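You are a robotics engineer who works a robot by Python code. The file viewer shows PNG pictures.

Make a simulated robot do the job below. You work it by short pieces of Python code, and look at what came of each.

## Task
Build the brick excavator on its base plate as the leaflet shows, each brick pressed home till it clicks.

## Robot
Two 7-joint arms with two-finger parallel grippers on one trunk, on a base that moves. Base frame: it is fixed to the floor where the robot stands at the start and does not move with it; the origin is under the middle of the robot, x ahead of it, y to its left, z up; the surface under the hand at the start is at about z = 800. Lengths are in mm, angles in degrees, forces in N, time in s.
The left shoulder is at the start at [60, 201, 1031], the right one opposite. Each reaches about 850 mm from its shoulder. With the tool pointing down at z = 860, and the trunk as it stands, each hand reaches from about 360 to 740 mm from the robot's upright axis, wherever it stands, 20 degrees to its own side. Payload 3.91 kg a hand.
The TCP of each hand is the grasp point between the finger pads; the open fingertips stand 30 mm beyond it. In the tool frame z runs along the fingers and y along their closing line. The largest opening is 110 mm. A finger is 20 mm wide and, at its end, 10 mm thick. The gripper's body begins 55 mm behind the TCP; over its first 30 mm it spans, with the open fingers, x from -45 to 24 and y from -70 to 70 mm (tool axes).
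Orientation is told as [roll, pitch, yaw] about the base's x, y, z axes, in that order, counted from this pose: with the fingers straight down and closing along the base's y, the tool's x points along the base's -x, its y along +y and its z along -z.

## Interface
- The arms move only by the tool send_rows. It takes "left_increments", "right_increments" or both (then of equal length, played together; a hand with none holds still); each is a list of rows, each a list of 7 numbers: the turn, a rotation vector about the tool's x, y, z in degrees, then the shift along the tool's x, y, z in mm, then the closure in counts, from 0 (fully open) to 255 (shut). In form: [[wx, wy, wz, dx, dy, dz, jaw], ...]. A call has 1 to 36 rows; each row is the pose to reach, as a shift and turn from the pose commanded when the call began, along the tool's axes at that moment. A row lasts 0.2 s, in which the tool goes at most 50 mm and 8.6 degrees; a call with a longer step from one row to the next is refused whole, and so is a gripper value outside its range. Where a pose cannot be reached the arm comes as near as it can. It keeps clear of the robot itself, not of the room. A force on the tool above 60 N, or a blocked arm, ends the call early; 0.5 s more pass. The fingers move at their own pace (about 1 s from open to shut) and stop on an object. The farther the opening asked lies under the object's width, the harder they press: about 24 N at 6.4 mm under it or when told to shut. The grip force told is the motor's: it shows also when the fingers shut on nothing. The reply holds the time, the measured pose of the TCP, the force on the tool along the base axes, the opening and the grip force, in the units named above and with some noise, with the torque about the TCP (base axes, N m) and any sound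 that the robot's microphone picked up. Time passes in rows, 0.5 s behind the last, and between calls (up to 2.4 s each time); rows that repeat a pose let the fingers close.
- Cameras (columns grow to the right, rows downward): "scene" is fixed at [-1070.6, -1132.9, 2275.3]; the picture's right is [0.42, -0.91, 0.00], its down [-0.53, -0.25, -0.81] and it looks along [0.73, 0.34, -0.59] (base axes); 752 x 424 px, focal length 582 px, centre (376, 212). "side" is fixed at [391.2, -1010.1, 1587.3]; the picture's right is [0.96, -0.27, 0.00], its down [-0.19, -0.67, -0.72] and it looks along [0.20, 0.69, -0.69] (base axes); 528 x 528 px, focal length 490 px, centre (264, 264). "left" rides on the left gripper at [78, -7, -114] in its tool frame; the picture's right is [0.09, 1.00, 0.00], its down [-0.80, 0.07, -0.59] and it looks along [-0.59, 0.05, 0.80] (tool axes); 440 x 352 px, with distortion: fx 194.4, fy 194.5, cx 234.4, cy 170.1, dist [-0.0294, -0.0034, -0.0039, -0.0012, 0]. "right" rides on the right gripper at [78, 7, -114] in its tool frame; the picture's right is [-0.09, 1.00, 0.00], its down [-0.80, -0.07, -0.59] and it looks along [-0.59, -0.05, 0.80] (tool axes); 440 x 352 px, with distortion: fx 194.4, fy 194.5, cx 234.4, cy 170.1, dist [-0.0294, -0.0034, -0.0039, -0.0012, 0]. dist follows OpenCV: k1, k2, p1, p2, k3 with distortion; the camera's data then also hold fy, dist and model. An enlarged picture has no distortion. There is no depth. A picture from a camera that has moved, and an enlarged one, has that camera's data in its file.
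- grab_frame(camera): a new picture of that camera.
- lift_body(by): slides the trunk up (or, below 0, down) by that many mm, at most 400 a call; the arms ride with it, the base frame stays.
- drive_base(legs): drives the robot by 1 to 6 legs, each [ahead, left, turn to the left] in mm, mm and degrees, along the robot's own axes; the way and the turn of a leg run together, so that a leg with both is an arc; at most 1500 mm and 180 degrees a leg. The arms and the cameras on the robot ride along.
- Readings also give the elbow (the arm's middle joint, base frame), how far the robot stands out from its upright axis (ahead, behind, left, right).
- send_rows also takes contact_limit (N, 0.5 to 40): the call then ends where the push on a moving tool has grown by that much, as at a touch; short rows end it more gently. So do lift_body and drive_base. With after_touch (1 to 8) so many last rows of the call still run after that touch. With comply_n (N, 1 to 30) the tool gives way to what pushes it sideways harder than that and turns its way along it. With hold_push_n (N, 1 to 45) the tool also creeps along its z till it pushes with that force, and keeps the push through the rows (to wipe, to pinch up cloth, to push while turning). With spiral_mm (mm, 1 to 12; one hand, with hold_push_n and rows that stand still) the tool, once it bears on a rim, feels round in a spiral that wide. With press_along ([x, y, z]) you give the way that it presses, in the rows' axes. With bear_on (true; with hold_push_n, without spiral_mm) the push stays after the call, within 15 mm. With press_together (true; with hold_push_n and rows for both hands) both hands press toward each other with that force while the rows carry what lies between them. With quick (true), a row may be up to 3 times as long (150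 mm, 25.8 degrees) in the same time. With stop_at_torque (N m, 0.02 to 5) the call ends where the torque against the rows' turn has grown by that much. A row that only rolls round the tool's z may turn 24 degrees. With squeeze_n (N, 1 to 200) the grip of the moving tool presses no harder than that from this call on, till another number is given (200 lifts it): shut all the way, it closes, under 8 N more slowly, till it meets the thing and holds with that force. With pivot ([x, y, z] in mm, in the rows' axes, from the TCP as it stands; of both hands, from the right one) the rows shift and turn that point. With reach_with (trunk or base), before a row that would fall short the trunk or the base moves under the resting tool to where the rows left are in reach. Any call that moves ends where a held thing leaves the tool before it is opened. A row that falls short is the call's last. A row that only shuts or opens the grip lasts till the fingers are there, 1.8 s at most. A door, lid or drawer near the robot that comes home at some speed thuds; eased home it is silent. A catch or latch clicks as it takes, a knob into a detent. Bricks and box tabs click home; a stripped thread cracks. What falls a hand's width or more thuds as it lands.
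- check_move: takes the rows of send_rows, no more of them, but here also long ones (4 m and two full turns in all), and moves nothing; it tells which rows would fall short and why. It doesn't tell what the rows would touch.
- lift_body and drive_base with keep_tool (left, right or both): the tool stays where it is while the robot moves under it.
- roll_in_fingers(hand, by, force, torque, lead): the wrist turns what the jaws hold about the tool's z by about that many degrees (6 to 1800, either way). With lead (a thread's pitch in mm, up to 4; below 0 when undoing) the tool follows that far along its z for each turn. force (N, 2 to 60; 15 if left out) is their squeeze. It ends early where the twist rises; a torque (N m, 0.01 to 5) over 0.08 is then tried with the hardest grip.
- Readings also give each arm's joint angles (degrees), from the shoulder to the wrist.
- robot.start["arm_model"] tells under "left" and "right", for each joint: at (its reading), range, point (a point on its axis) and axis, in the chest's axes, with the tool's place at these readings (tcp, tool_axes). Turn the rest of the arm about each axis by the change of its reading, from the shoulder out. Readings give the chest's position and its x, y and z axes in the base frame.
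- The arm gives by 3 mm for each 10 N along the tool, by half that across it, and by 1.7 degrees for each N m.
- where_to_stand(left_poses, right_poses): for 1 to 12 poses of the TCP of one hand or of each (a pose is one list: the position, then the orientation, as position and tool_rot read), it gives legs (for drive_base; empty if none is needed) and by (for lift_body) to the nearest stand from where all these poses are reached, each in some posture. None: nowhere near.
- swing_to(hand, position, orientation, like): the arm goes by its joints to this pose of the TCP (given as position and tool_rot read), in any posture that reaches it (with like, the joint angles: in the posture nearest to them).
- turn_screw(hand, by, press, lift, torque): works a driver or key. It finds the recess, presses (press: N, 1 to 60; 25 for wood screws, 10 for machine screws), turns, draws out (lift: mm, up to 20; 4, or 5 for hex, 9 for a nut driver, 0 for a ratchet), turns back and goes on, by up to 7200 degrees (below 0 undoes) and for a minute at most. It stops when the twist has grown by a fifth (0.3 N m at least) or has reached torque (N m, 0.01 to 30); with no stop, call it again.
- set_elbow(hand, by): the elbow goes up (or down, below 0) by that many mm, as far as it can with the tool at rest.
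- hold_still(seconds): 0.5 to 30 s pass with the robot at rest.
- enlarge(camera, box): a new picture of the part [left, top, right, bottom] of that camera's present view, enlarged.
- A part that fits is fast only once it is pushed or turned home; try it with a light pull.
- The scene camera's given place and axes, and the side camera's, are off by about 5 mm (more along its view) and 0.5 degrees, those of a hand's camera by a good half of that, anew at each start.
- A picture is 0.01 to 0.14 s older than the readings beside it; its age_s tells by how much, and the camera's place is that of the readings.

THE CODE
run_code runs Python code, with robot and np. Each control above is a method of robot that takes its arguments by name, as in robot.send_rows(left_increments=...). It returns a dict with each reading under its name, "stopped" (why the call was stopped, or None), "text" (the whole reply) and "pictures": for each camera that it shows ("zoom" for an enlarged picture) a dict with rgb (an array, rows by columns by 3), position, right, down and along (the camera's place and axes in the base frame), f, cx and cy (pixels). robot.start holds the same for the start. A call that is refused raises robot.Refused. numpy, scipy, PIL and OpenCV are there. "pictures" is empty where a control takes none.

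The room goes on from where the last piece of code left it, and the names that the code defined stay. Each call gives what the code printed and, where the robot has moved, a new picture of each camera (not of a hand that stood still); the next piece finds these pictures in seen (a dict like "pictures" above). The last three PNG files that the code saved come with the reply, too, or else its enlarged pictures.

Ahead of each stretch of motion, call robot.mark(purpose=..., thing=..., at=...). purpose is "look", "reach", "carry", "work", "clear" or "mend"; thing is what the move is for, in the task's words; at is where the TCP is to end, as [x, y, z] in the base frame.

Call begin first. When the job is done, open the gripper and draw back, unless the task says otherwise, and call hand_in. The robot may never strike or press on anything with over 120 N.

Request:
begin()

```text
The code runs in /workdir/runs/start0.
clock: 0.0
left_position: [308.6, -20.7, 1082.2]
left_tool_rot: [0.0, 0.0, 0.0]
left_ft_force: [-0.2, 0.4, -0.2]
left_moment: [0.01, -0.03, -0.05]
left_opening: 110.0
left_grip_force: 0.0
left_joint angles: [-42.3, 19.9, 9.8, 99.8, -15.9, 77.3, 57.8]
left_elbow: [146.1, 235.8, 1357.3]
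right_position: [280.6, -403.0, 1135.4]
right_tool_rot: [0.1, 0.0, 0.0]
right_ft_force: [0.0, -0.1, -0.5]
right_moment: [0.01, 0.0, -0.01]
right_opening: 110.0
right_grip_force: 0.1
right_joint angles: [27.6, -13.1, 5.3, 97.3, -17.3, 87.9, -22.9]
right_elbow: [-9.7, -284.2, 1351.6]
trunk travel left (down, up): [-475.0, 115.0]
robot x, y, heading: [-2.4, 1.5, 0.2]
stands out: [360.0, 287.0, 304.0, 473.0]
chest position: [0.2, -1.7, 1030.6]
chest axes: [[1.0, 0.0, -0.0009], [0.0, 1.0, 0.0008], [0.0009, -0.0008, 1.0]]
at 0 s; pictures: scene, right, left, side
```

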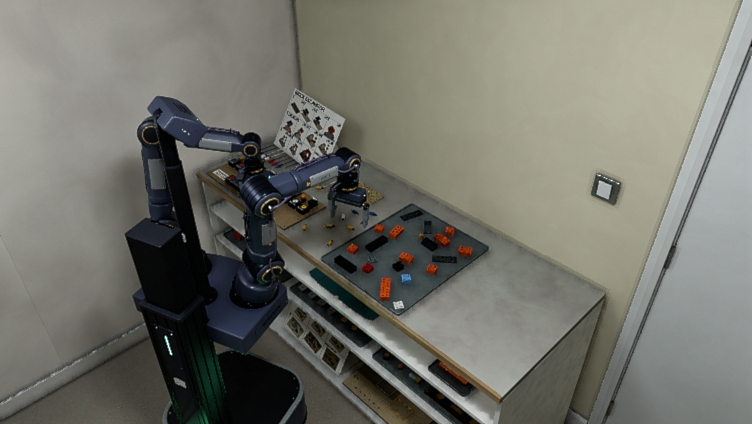

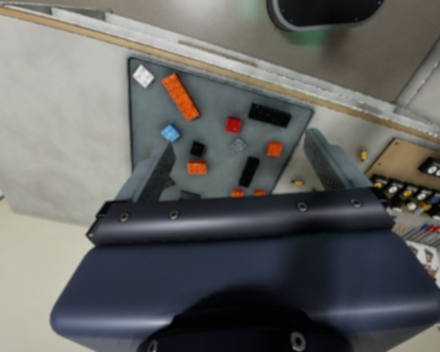

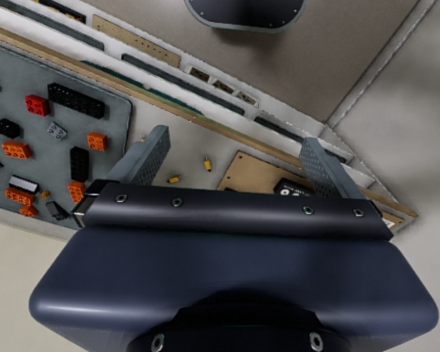

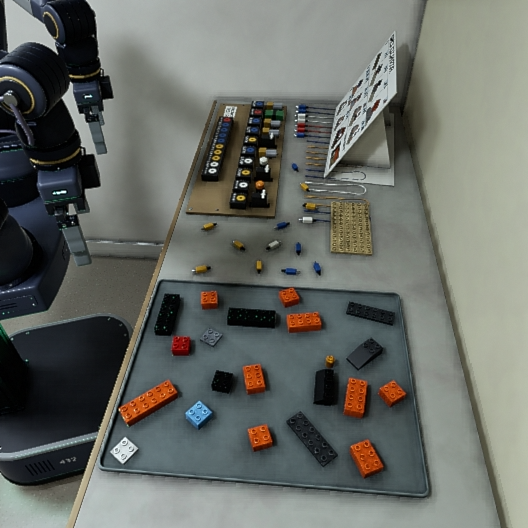

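```python
from PIL import Image
import cv2
r=robot.enlarge(camera="scene", box=[265,80,355,170])
print(r.keys())
z=r['pictures']['zoom']; print({k:(v if k!='rgb' else v.shape) for k,v in z.items()})
Image.fromarray(z['rgb']).save('leaf.png')
r=robot.enlarge(camera="side", box=[90,260,450,510])
Image.fromarray(r['pictures']['zoom']['rgb']).save('tray.png')
print(robot.start.keys())
print(robot.start['arm_model'])
```

```text
dict_keys(['stopped', 'text', '4.71 times; it has an f, cx and cy of its own', 'pictures'])
{'position': array([-1070.6, -1132.9,  2275.3]), 'right': array([ 0.4244, -0.9055,  0.    ]), 'down': array([-0.5338, -0.2502, -0.8078]), 'along': array([ 0.7314,  0.3428, -0.5895]), 'f': 2744.1, 'cx': 686.9, 'cy': 621.9, 'age_s': 0.105, 'rgb': (424, 752, 3)}
dict_keys(['stopped', 'text', 'clock', 'left_position', 'left_tool_rot', 'left_ft_force', 'left_moment', 'left_opening', 'left_grip_force', 'left_joint angles', 'left_elbow', 'right_position', 'right_tool_rot', 'right_ft_force', 'right_moment', 'right_opening', 'right_grip_force', 'right_joint angles', 'right_elbow', 'trunk travel left (down, up)', 'robot x, y, heading', 'stands out', 'chest position', 'chest axes', 'pictures', 'arm_model'])
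{'left': {'at': [-42.32, 19.86, 9.77, 99.77, -15.9, 77.28, 57.79], 'range': [[-129.0, 129.0], [-84.0, 118.0], [-147.0, 147.0], [2.0, 152.0], [-164.0, 164.0], [-115.0, 115.0], [-172.0, 172.0]], 'point': [[59.2, 146.9, -151.0], [59.1, 202.2, 0.1], [84.5, 213.2, 97.7], [143.7, 238.8, 325.3], [195.7, 156.4, 303.5], [306.1, -18.7, 257.0], [306.1, -18.8, 187.0]], 'axis': [[-0.0008, 0.3436, 0.9391], [0.6736, 0.6943, -0.2535], [-0.2504, -0.1083, -0.9621], [0.7818, 0.5635, -0.2669], [-0.5203, 0.8255, 0.2189], [0.8461, 0.5331, 0.0004], [-0.001, 0.0009, 1.0]], 'slides': [False, False, False, False, False, False, False], 'tcp': [306.3, -18.9, 52.0], 'tool_axes': [[-1.0, -0.0001, -0.001], [-0.0001, 1.0, -0.0009], [0.001, -0.0009, -1.0]]}, 'right': {'at': [27.6, -13.11, 5.27, 97.34, -17.29, 87.92, -22.94], 'range': [[-129.0, 129.0], [-84.0, 118.0], [-147.0, 147.0], [2.0, 152.0], [-164.0, 164.0], [-115.0, 115.0], [-172.0, 172.0]], 'point': [[59.2, -145.6, -150.8], [59.1, -200.6, 0.4], [38.6, -224.4, 96.9], [-9.1, -279.9, 321.8], [82.8, -318.8, 318.3], [278.0, -401.4, 310.9], [278.1, -401.5, 240.9]], 'axis': [[0.0008, 0.3422, -0.9396], [0.463, 0.8327, 0.3037], [-0.2018, -0.2346, 0.9509], [0.3818, 0.8752, 0.2969], [0.9203, -0.3896, -0.0352], [0.3898, 0.9209, -0.0001], [0.001, -0.0005, -1.0]], 'slides': [False, False, False, False, False, False, False], 'tcp': [278.3, -401.6, 105.9], 'tool_axes': [[-1.0, 0.0001, -0.001], [0.0001, 1.0, -0.0005], [0.001, -0.0005, -1.0]]}}
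at 0 s; pictures: leaf.png, tray.png
```

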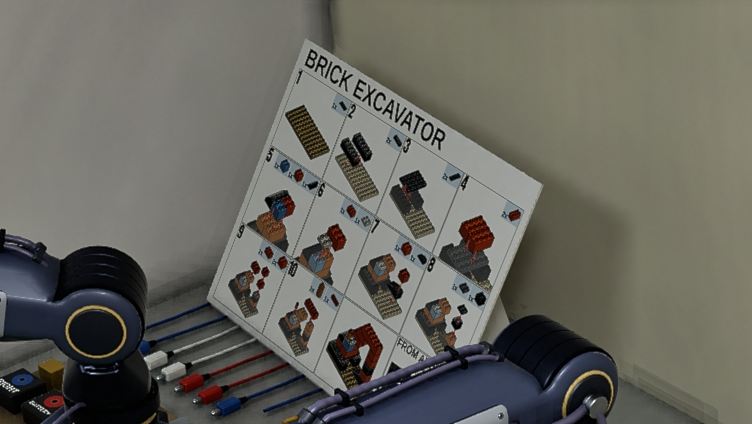

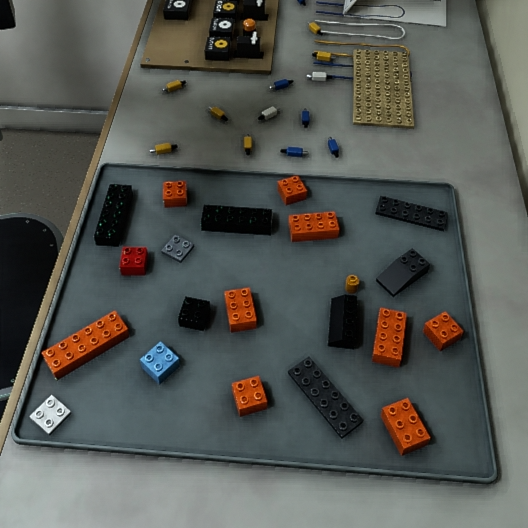

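```python
def zoom(cam,box,name=None):
    r=robot.enlarge(camera=cam, box=box)
    z=r['pictures']['zoom']
    if name: Image.fromarray(z['rgb']).save(name)
    return z
z1=zoom('scene',[270,100,350,145],'a.png')
z2=zoom('scene',[270,125,350,170],'b.png')
z3=zoom('side',[315,25,405,185],'c.png')
print(z1['f'],z2['f'],z3['f'])
```

```text
5475.2 5475.2 1615.8
at 0 s; pictures: a.png, b.png, c.png
```

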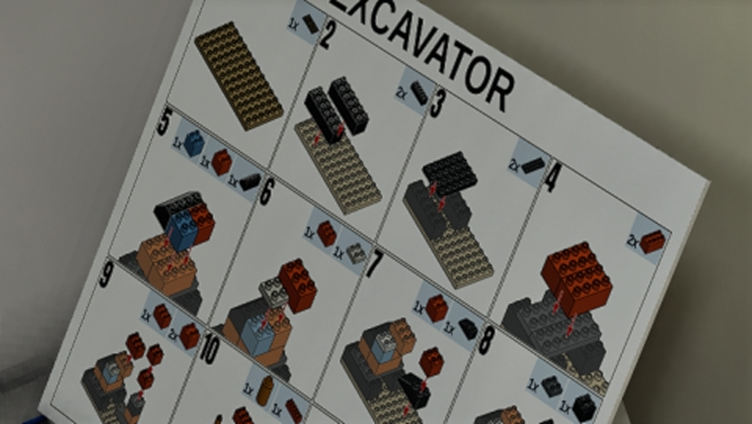

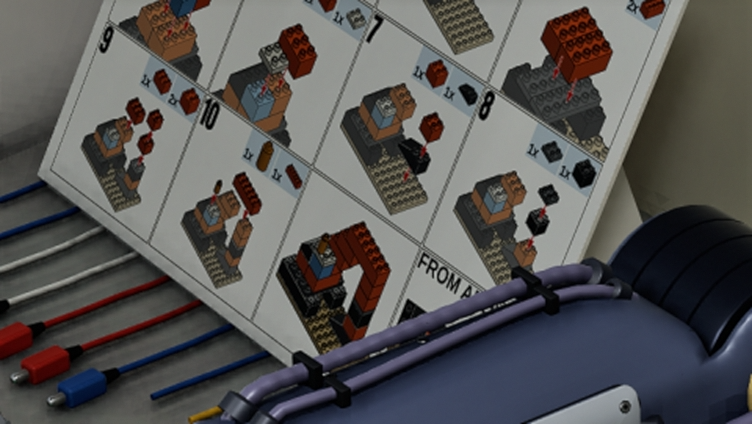

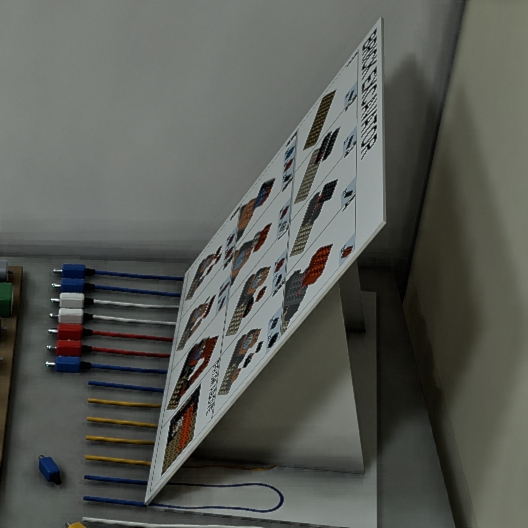

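```python
def cam_ray(p,u,v):
    d=np.array(p['right'])*(u-p['cx'])/p['f']+np.array(p['down'])*(v-p['cy'])/p.get('fy',p['f'])+np.array(p['along'])
    return np.array(p['position'],float),d/np.linalg.norm(d)
def hit(p,u,v,z):
    o,d=cam_ray(p,u,v); return o+d*(z-o[2])/d[2]
def proj(p,P):
    P=np.asarray(P,float)-np.array(p['position'])
    w=P@np.array(p['along'])
    return np.stack([p['cx']+p['f']*(P@np.array(p['right']))/w,p['cy']+p.get('fy',p['f'])*(P@np.array(p['down']))/w],-1)
def tri(obs):
    A=np.zeros((3,3));b=np.zeros(3)
    for p,u,v in obs:
        o,d=cam_ray(p,u,v);M=np.eye(3)-np.outer(d,d);A+=M;b+=M@o
    X=np.linalg.solve(A,b)
    return X,[np.round(proj(p,X)-[u,v],1) for p,u,v in obs]
zl=zoom('scene',[265,80,355,170])
TL=tri([(zl,306,39),(z3,381,17)]);TR=tri([(zl,544,184),(z3,384,222)]);BL=tri([(zl,207,299),(z3,185,275)])
print(TL,TR,BL)
print(hit(z3,146,503,802))
def plane_view(pics,O,ex,ey,w,h,s):
    # s px per mm
    U,V=np.meshgrid(np.arange(int(w*s))/s,np.arange(int(h*s))/s)
    P=np.array(O)+U[...,None]*np.array(ex)+V[...,None]*np.array(ey)
    out=np.zeros(U.shape+(3,),np.float32);wt=np.zeros(U.shape,np.float32)
    for p in pics:
        uv=proj(p,P).astype(np.float32)
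        im=cv2.remap(p['rgb'],uv[...,0],uv[...,1],cv2.INTER_CUBIC).astype(np.float32)
        H,W=p['rgb'].shape[:2]
        m=np.clip(np.minimum(np.minimum(uv[...,0]-1,W-2-uv[...,0]),np.minimum(uv[...,1]-1,H-2-uv[...,1])),0,20)
        out+=im*m[...,None];wt+=m
    return (out/np.maximum(wt,1e-6)[...,None]).clip(0,255).astype(np.uint8)
ex=TR[0]-TL[0];ey=BL[0]-TL[0];W_=np.linalg.norm(ex);H_=np.linalg.norm(ey);print(W_,H_,ex/W_,ey/H_)
pics=[zoom('scene',[270,y,350,y+45]) for y in (85,100,110,125) for k in range(3)]
im=plane_view(pics,TL[0],ex/W_,ey/H_,W_,H_,4.5)
Image.fromarray((255*(im/255.)**0.7).astype(np.uint8)).save('a.png')
tiles=[zoom('side',[x,y,x+88,y+88]) for x in range(90,400,70) for y in range(180,480,70)]
top=plane_view(tiles,[800,250,815],[0,-1,0],[-1,0,0],950,600,1.6)
Image.fromarray(top).save('b.png')
```

```text
(array([1194.04947701,  370.17485342, 1071.71788976]), [array([ 0. , -0.6]), array([-0.3,  0.6])]) (array([1005.68182111,   -9.45865874, 1070.46102978]), [array([0., 1.]), array([ 0.7, -1.4])]) (array([1058.74747654,  436.31043078,  811.12550455]), [array([0.2, 1.5]), array([ 0.6, -1.6])])
[874.63930238  66.84233053 802.        ]
423.7989582826427 300.97996138240336 [-0.44447409 -0.8957868  -0.0029657 ] [-0.44953823  0.21973415 -0.86581307]
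Traceback (most recent call last):
  File "code3", line 37, in <module>
    tiles=[zoom('side',[x,y,x+88,y+88]) for x in range(90,400,70) for y in range(180,480,70)]
           ~~~~^^^^^^^^^^^^^^^^^^^^^^^^
  File "code2", line 3, in zoom
    r=robot.enlarge(camera=cam, box=box)
Refused: 548 is not a number from 0 to 528
at 0 s; pictures: a.png
```

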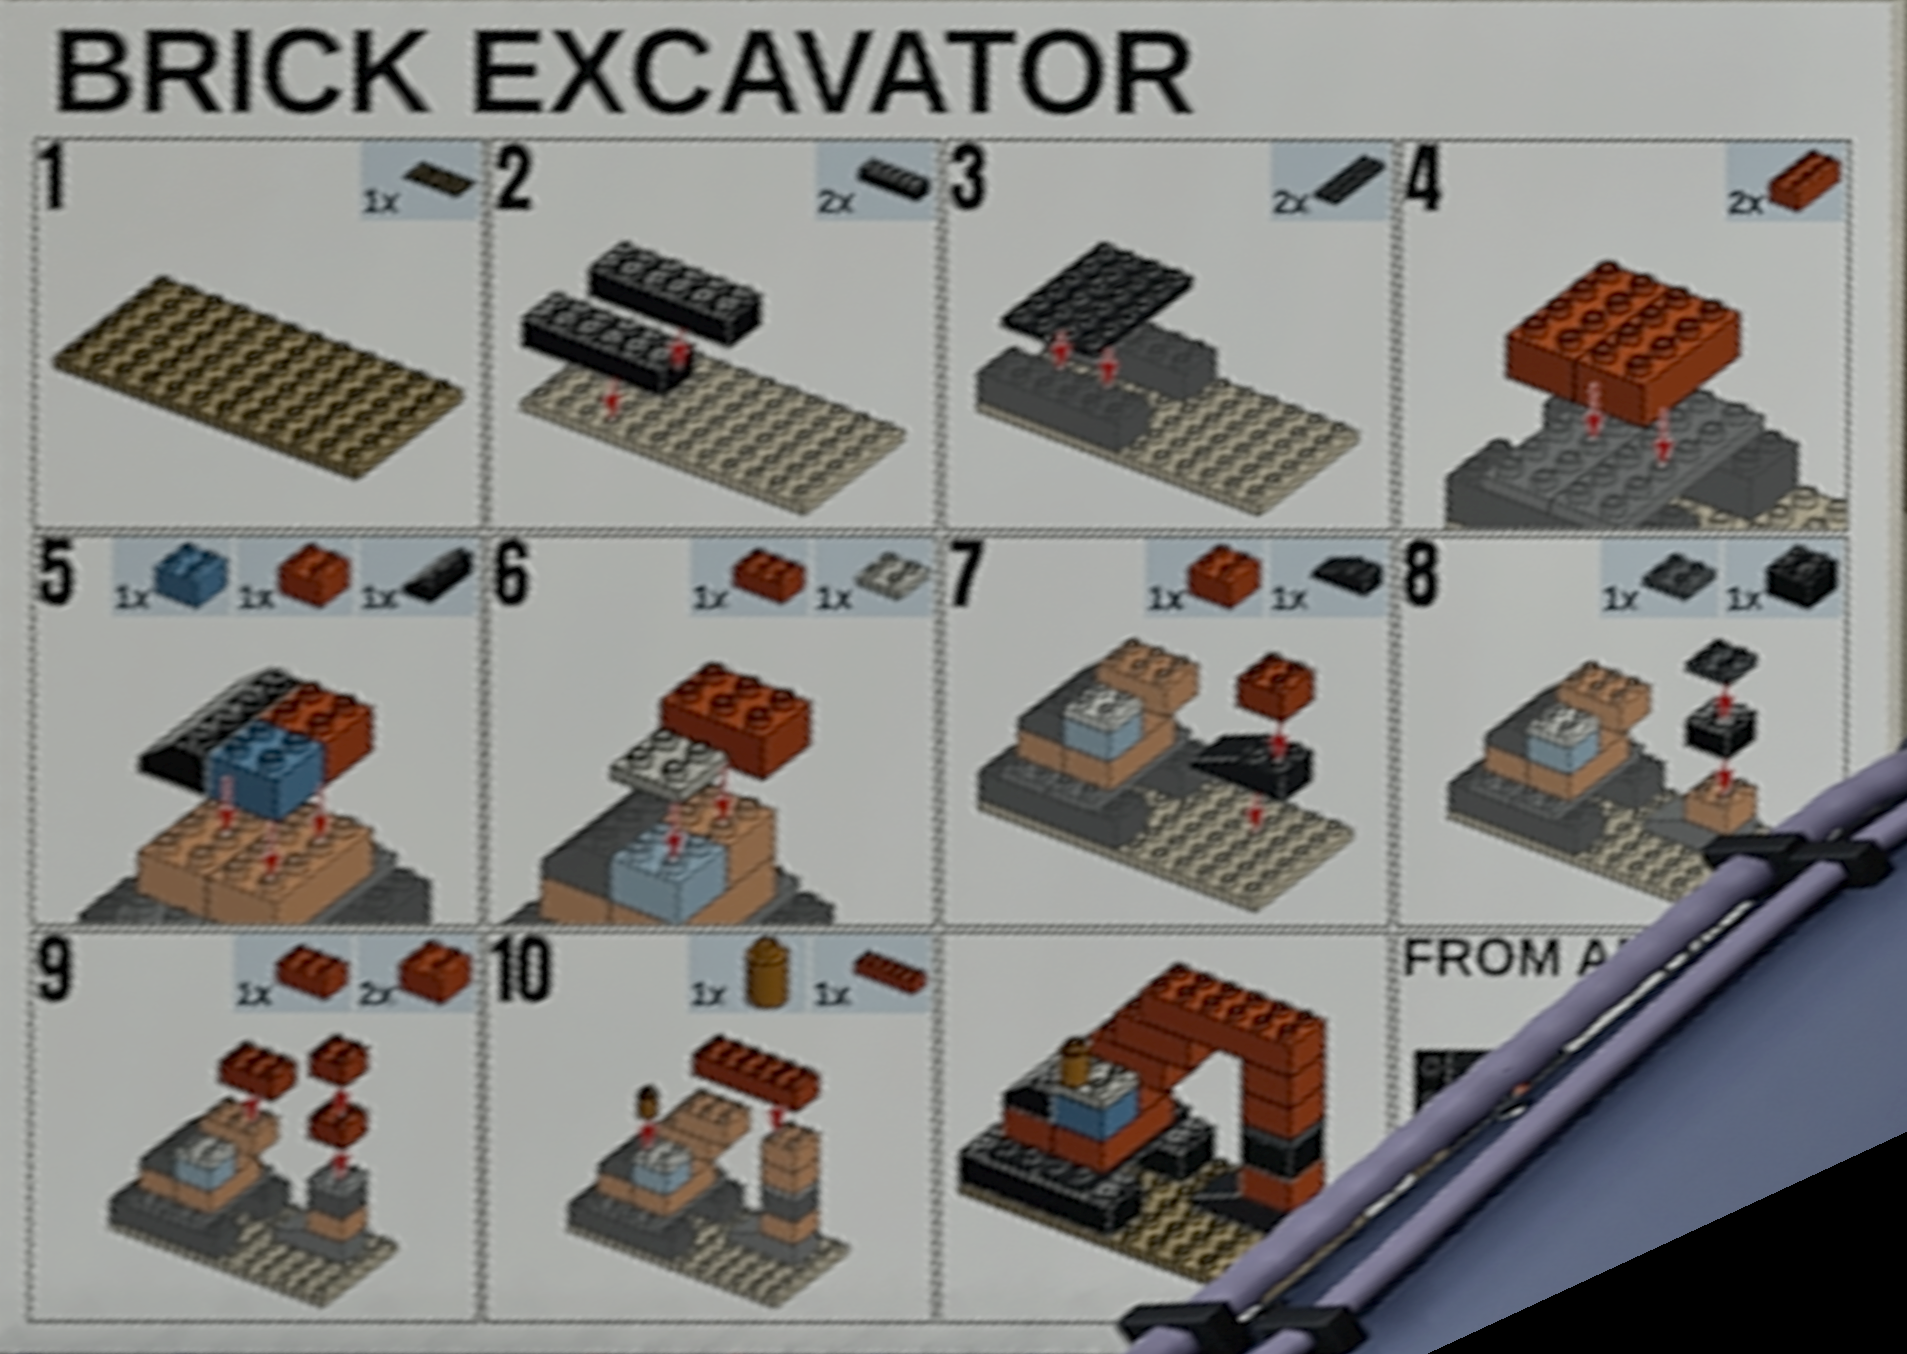

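```python
LF=(TL[0],ex/W_,ey/H_,W_,H_)
pics=[zoom('side',[325,y,400,y+75]) for y in (25,60,85,110) for k in range(4)]
im=plane_view(pics,*LF,4)
Image.fromarray((255*(im/255.)**0.7).astype(np.uint8)).save('a.png')
tiles=[zoom('side',[x,y,x+88,y+88]) for x in range(90,400,70) for y in (180,250,320,380,440)]
top=plane_view(tiles,[950,50,815],[0,-1,0],[-1,0,0],750,700,2)
Image.fromarray((255*(top/255.)**0.7).astype(np.uint8)).save('b.png')
```

```text
at 0 s; pictures: a.png, b.png
```

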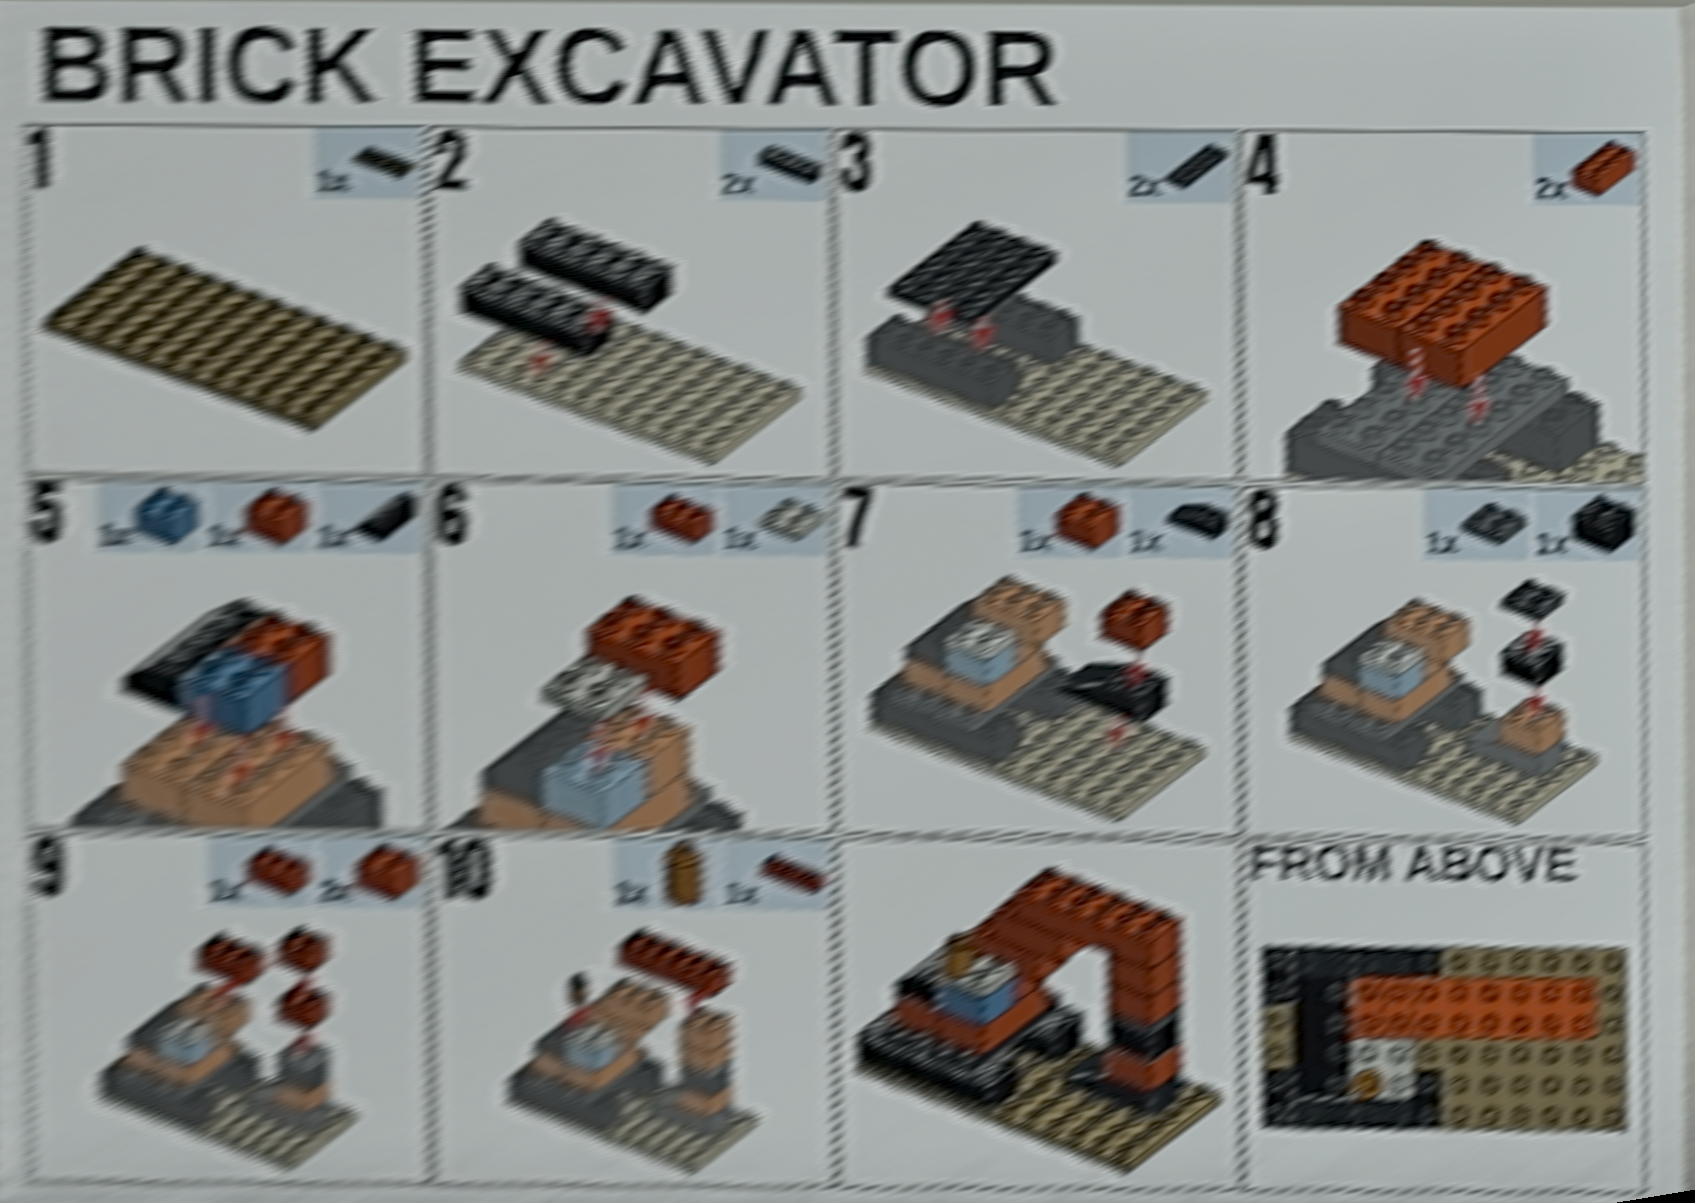

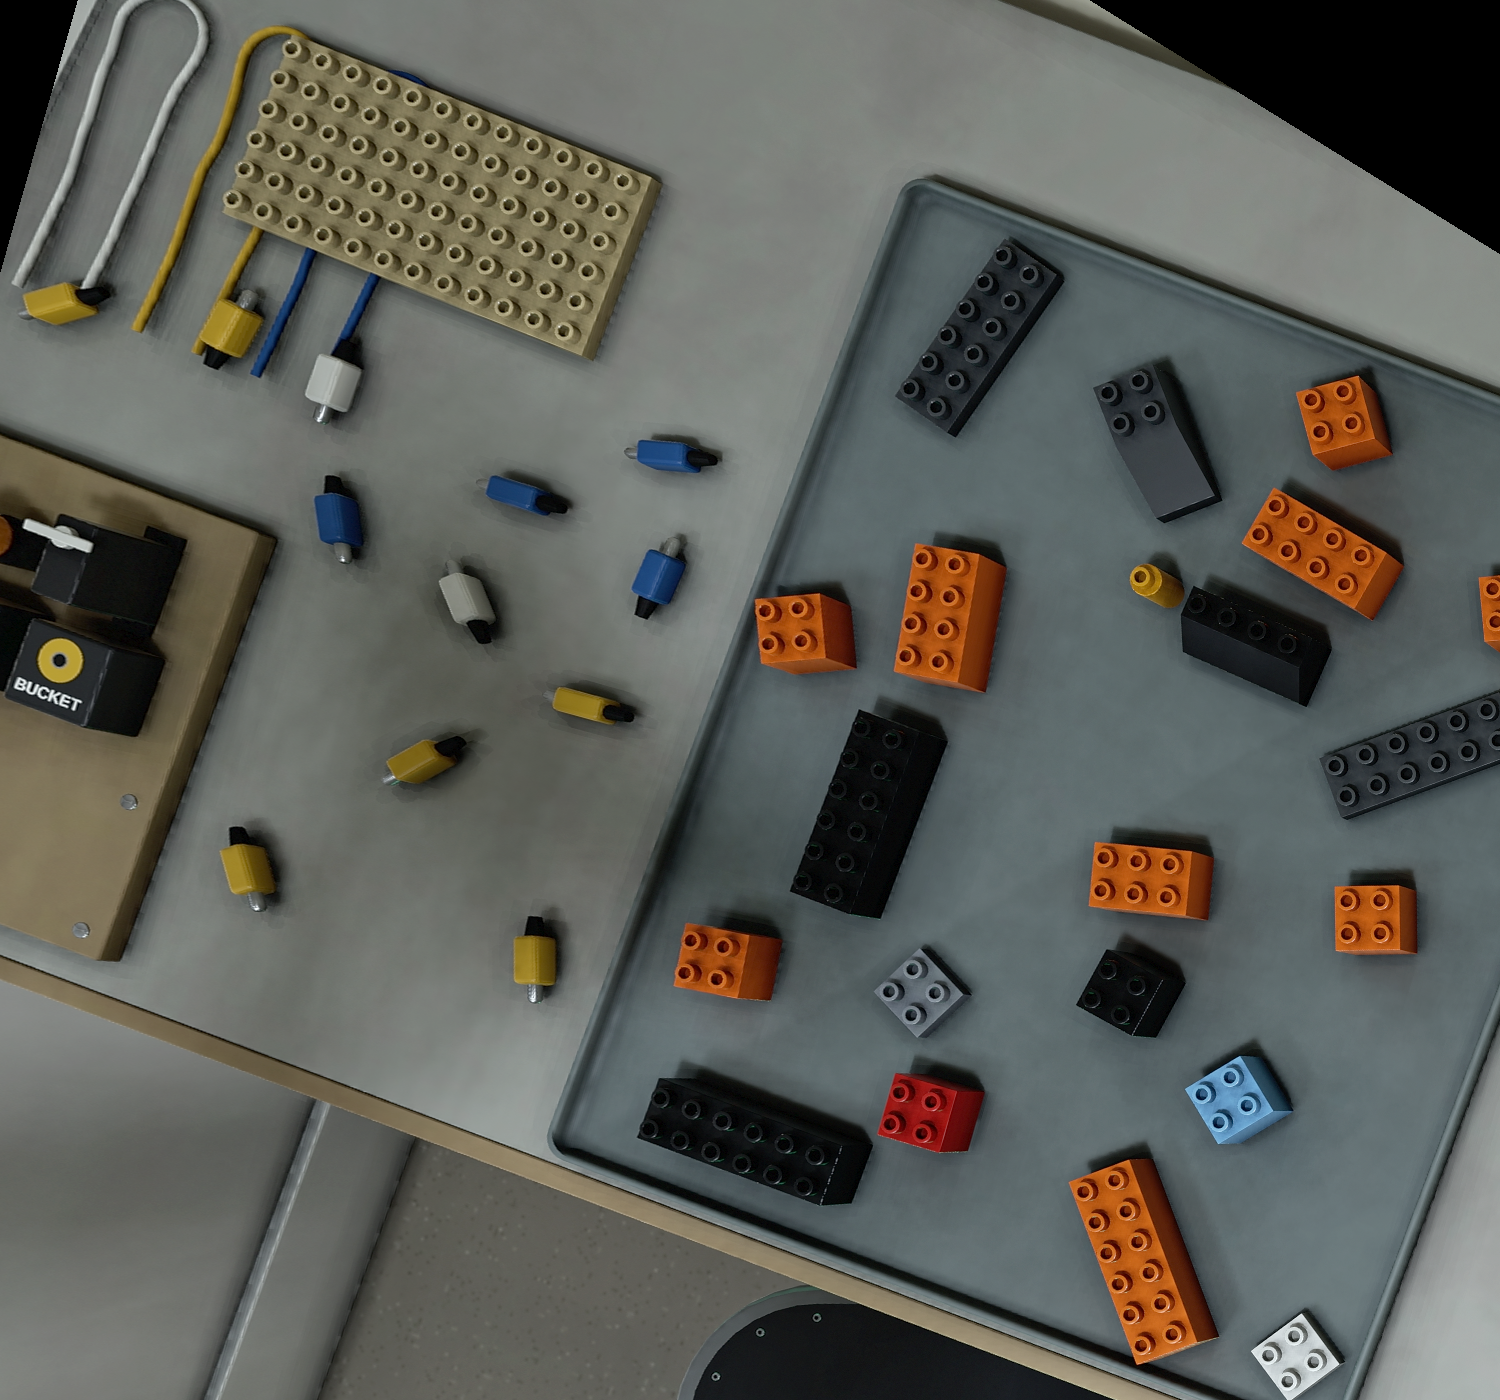

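```python
import pickle
za=zoom('side',[290,190,390,290],'a.png')
tiles_s=[zoom('scene',[x,y,x+200,y+112]) for x in (100,250) for y in (230,312)]
tiles_b=[zoom('side',[0,300,200,500])]
fl=plane_view(tiles_s,[600,600,200],[0,-1,0],[-1,0,0],1200,1200,0.6)
fl2=plane_view(tiles_b,[600,600,200],[0,-1,0],[-1,0,0],1200,1200,0.6)
Image.fromarray((255*(np.hstack([fl,fl2])/255.)**0.5).astype(np.uint8)).save('b.png')
zr=zoom('right',[90,20,390,260],'c.png')
print({k:v for k,v in zr.items() if k!='rgb'}, zr['rgb'].shape)
print({k:v for k,v in robot.start['pictures']['right'].items() if k!='rgb'})
print(robot.start['text'])
```

```text
{'position': array([ 203. , -395.4, 1248.7]), 'right': array([ 8.98e-02,  9.96e-01, -6.00e-04]), 'down': array([ 0.8016, -0.0719,  0.5934]), 'along': array([ 0.5911, -0.0538, -0.8049]), 'f': 273.4, 'cx': 210.3, 'cy': 218.5, 'age_s': 0.083} (351, 440, 3)
{'position': array([ 203. , -395.4, 1248.7]), 'right': array([ 8.98e-02,  9.96e-01, -6.00e-04]), 'down': array([ 0.8016, -0.0719,  0.5934]), 'along': array([ 0.5911, -0.0538, -0.8049]), 'f': 194.4, 'cx': 234.4, 'cy': 170.1, 'fy': 194.5, 'dist': array([-0.0294, -0.0034, -0.0039, -0.0012,  0.    ]), 'model': 'radial', 'age_s': 0.083}
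clock: 0.0
left_position: [308.6, -20.7, 1082.2]
left_tool_rot: [0.0, 0.0, 0.0]
left_ft_force: [-0.2, 0.4, -0.2]
left_moment: [0.01, -0.03, -0.05]
left_opening: 110.0
left_grip_force: 0.0
left_joint angles: [-42.3, 19.9, 9.8, 99.8, -15.9, 77.3, 57.8]
left_elbow: [146.1, 235.8, 1357.3]
right_position: [280.6, -403.0, 1135.4]
right_tool_rot: [0.1, 0.0, 0.0]
right_ft_force: [0.0, -0.1, -0.5]
right_moment: [0.01, 0.0, -0.01]
right_opening: 110.0
right_grip_force: 0.1
right_joint angles: [27.6, -13.1, 5.3, 97.3, -17.3, 87.9, -22.9]
right_elbow: [-9.7, -284.2, 1351.6]
trunk travel left (down, up): [-475.0, 115.0]
robot x, y, heading: [-2.4, 1.5, 0.2]
stands out: [360.0, 287.0, 304.0, 473.0]
chest position: [0.2, -1.7, 1030.6]
chest axes: [[1.0, 0.0, -0.0009], [0.0, 1.0, 0.0008], [0.0009, -0.0008, 1.0]]
at 0 s; pictures: a.png, b.png, c.png
```

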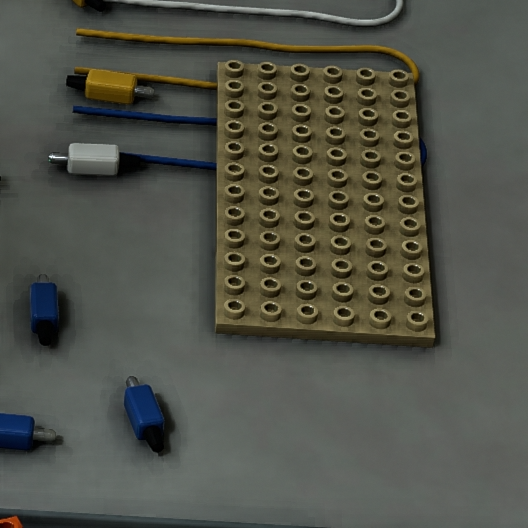

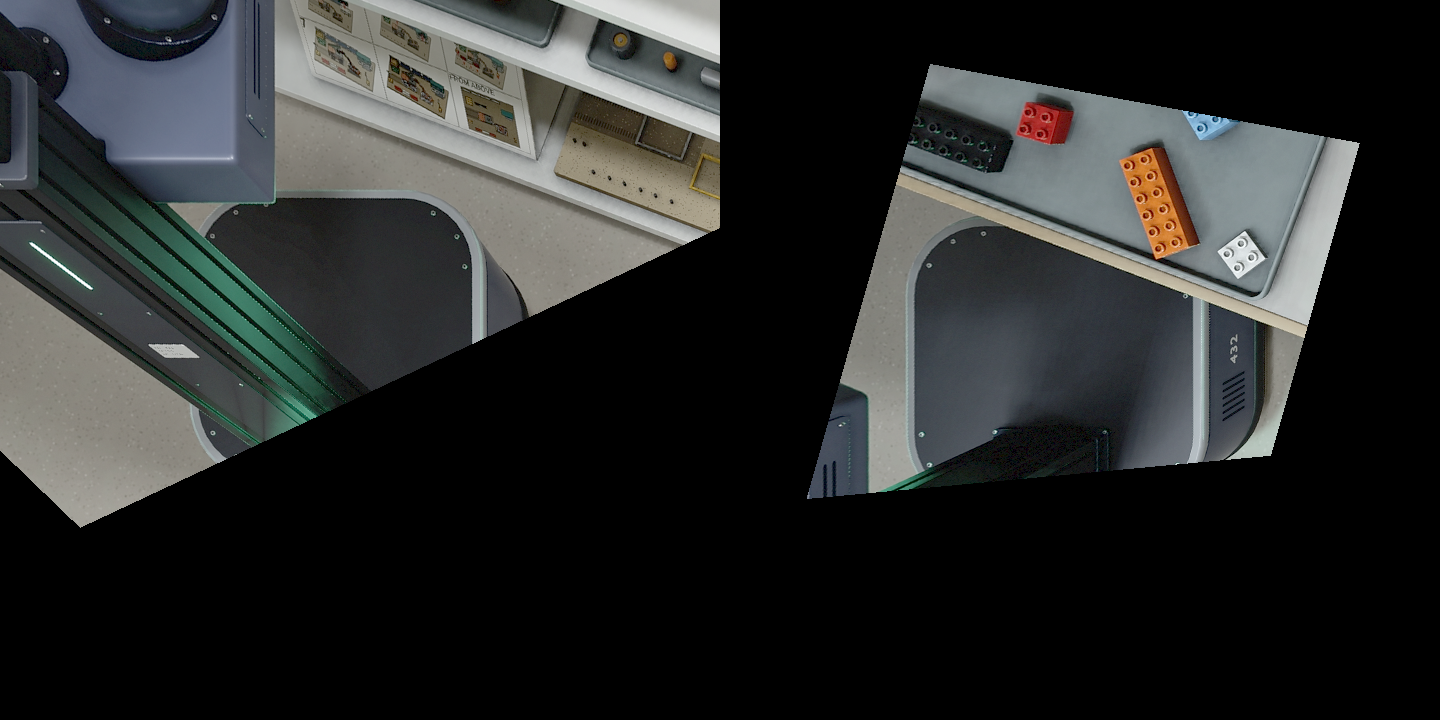

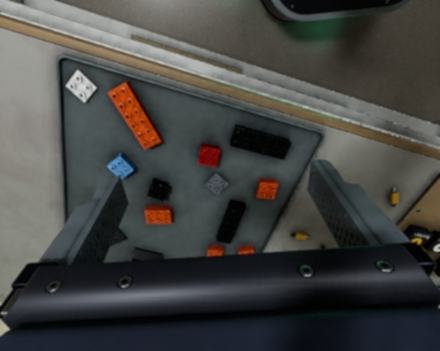

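```python
def gam(im,g=0.6): return (255*(im/255.)**g).astype(np.uint8)
def zoomavg(cam,box,n=4):
    zs=[zoom(cam,box) for k in range(n)]
    z=dict(zs[0]); z['rgb']=np.mean([q['rgb'] for q in zs],0).round().astype(np.uint8); return z
za=zoomavg('side',[305,330,393,418]); zb=zoomavg('side',[110,385,198,473])
Image.fromarray(gam(cv2.resize(za['rgb'],None,fx=2.5,fy=2.5,interpolation=cv2.INTER_CUBIC))).save('a.png')
Image.fromarray(gam(cv2.resize(zb['rgb'],None,fx=2.5,fy=2.5,interpolation=cv2.INTER_CUBIC),0.9)).save('b.png')
top=plane_view(tiles,[850,-250,822],[0,-1,0],[-1,0,0],620,650,2)
Image.fromarray(gam(top,0.7)).save('c.png')
```

```text
at 0 s; pictures: a.png, b.png, c.png
```

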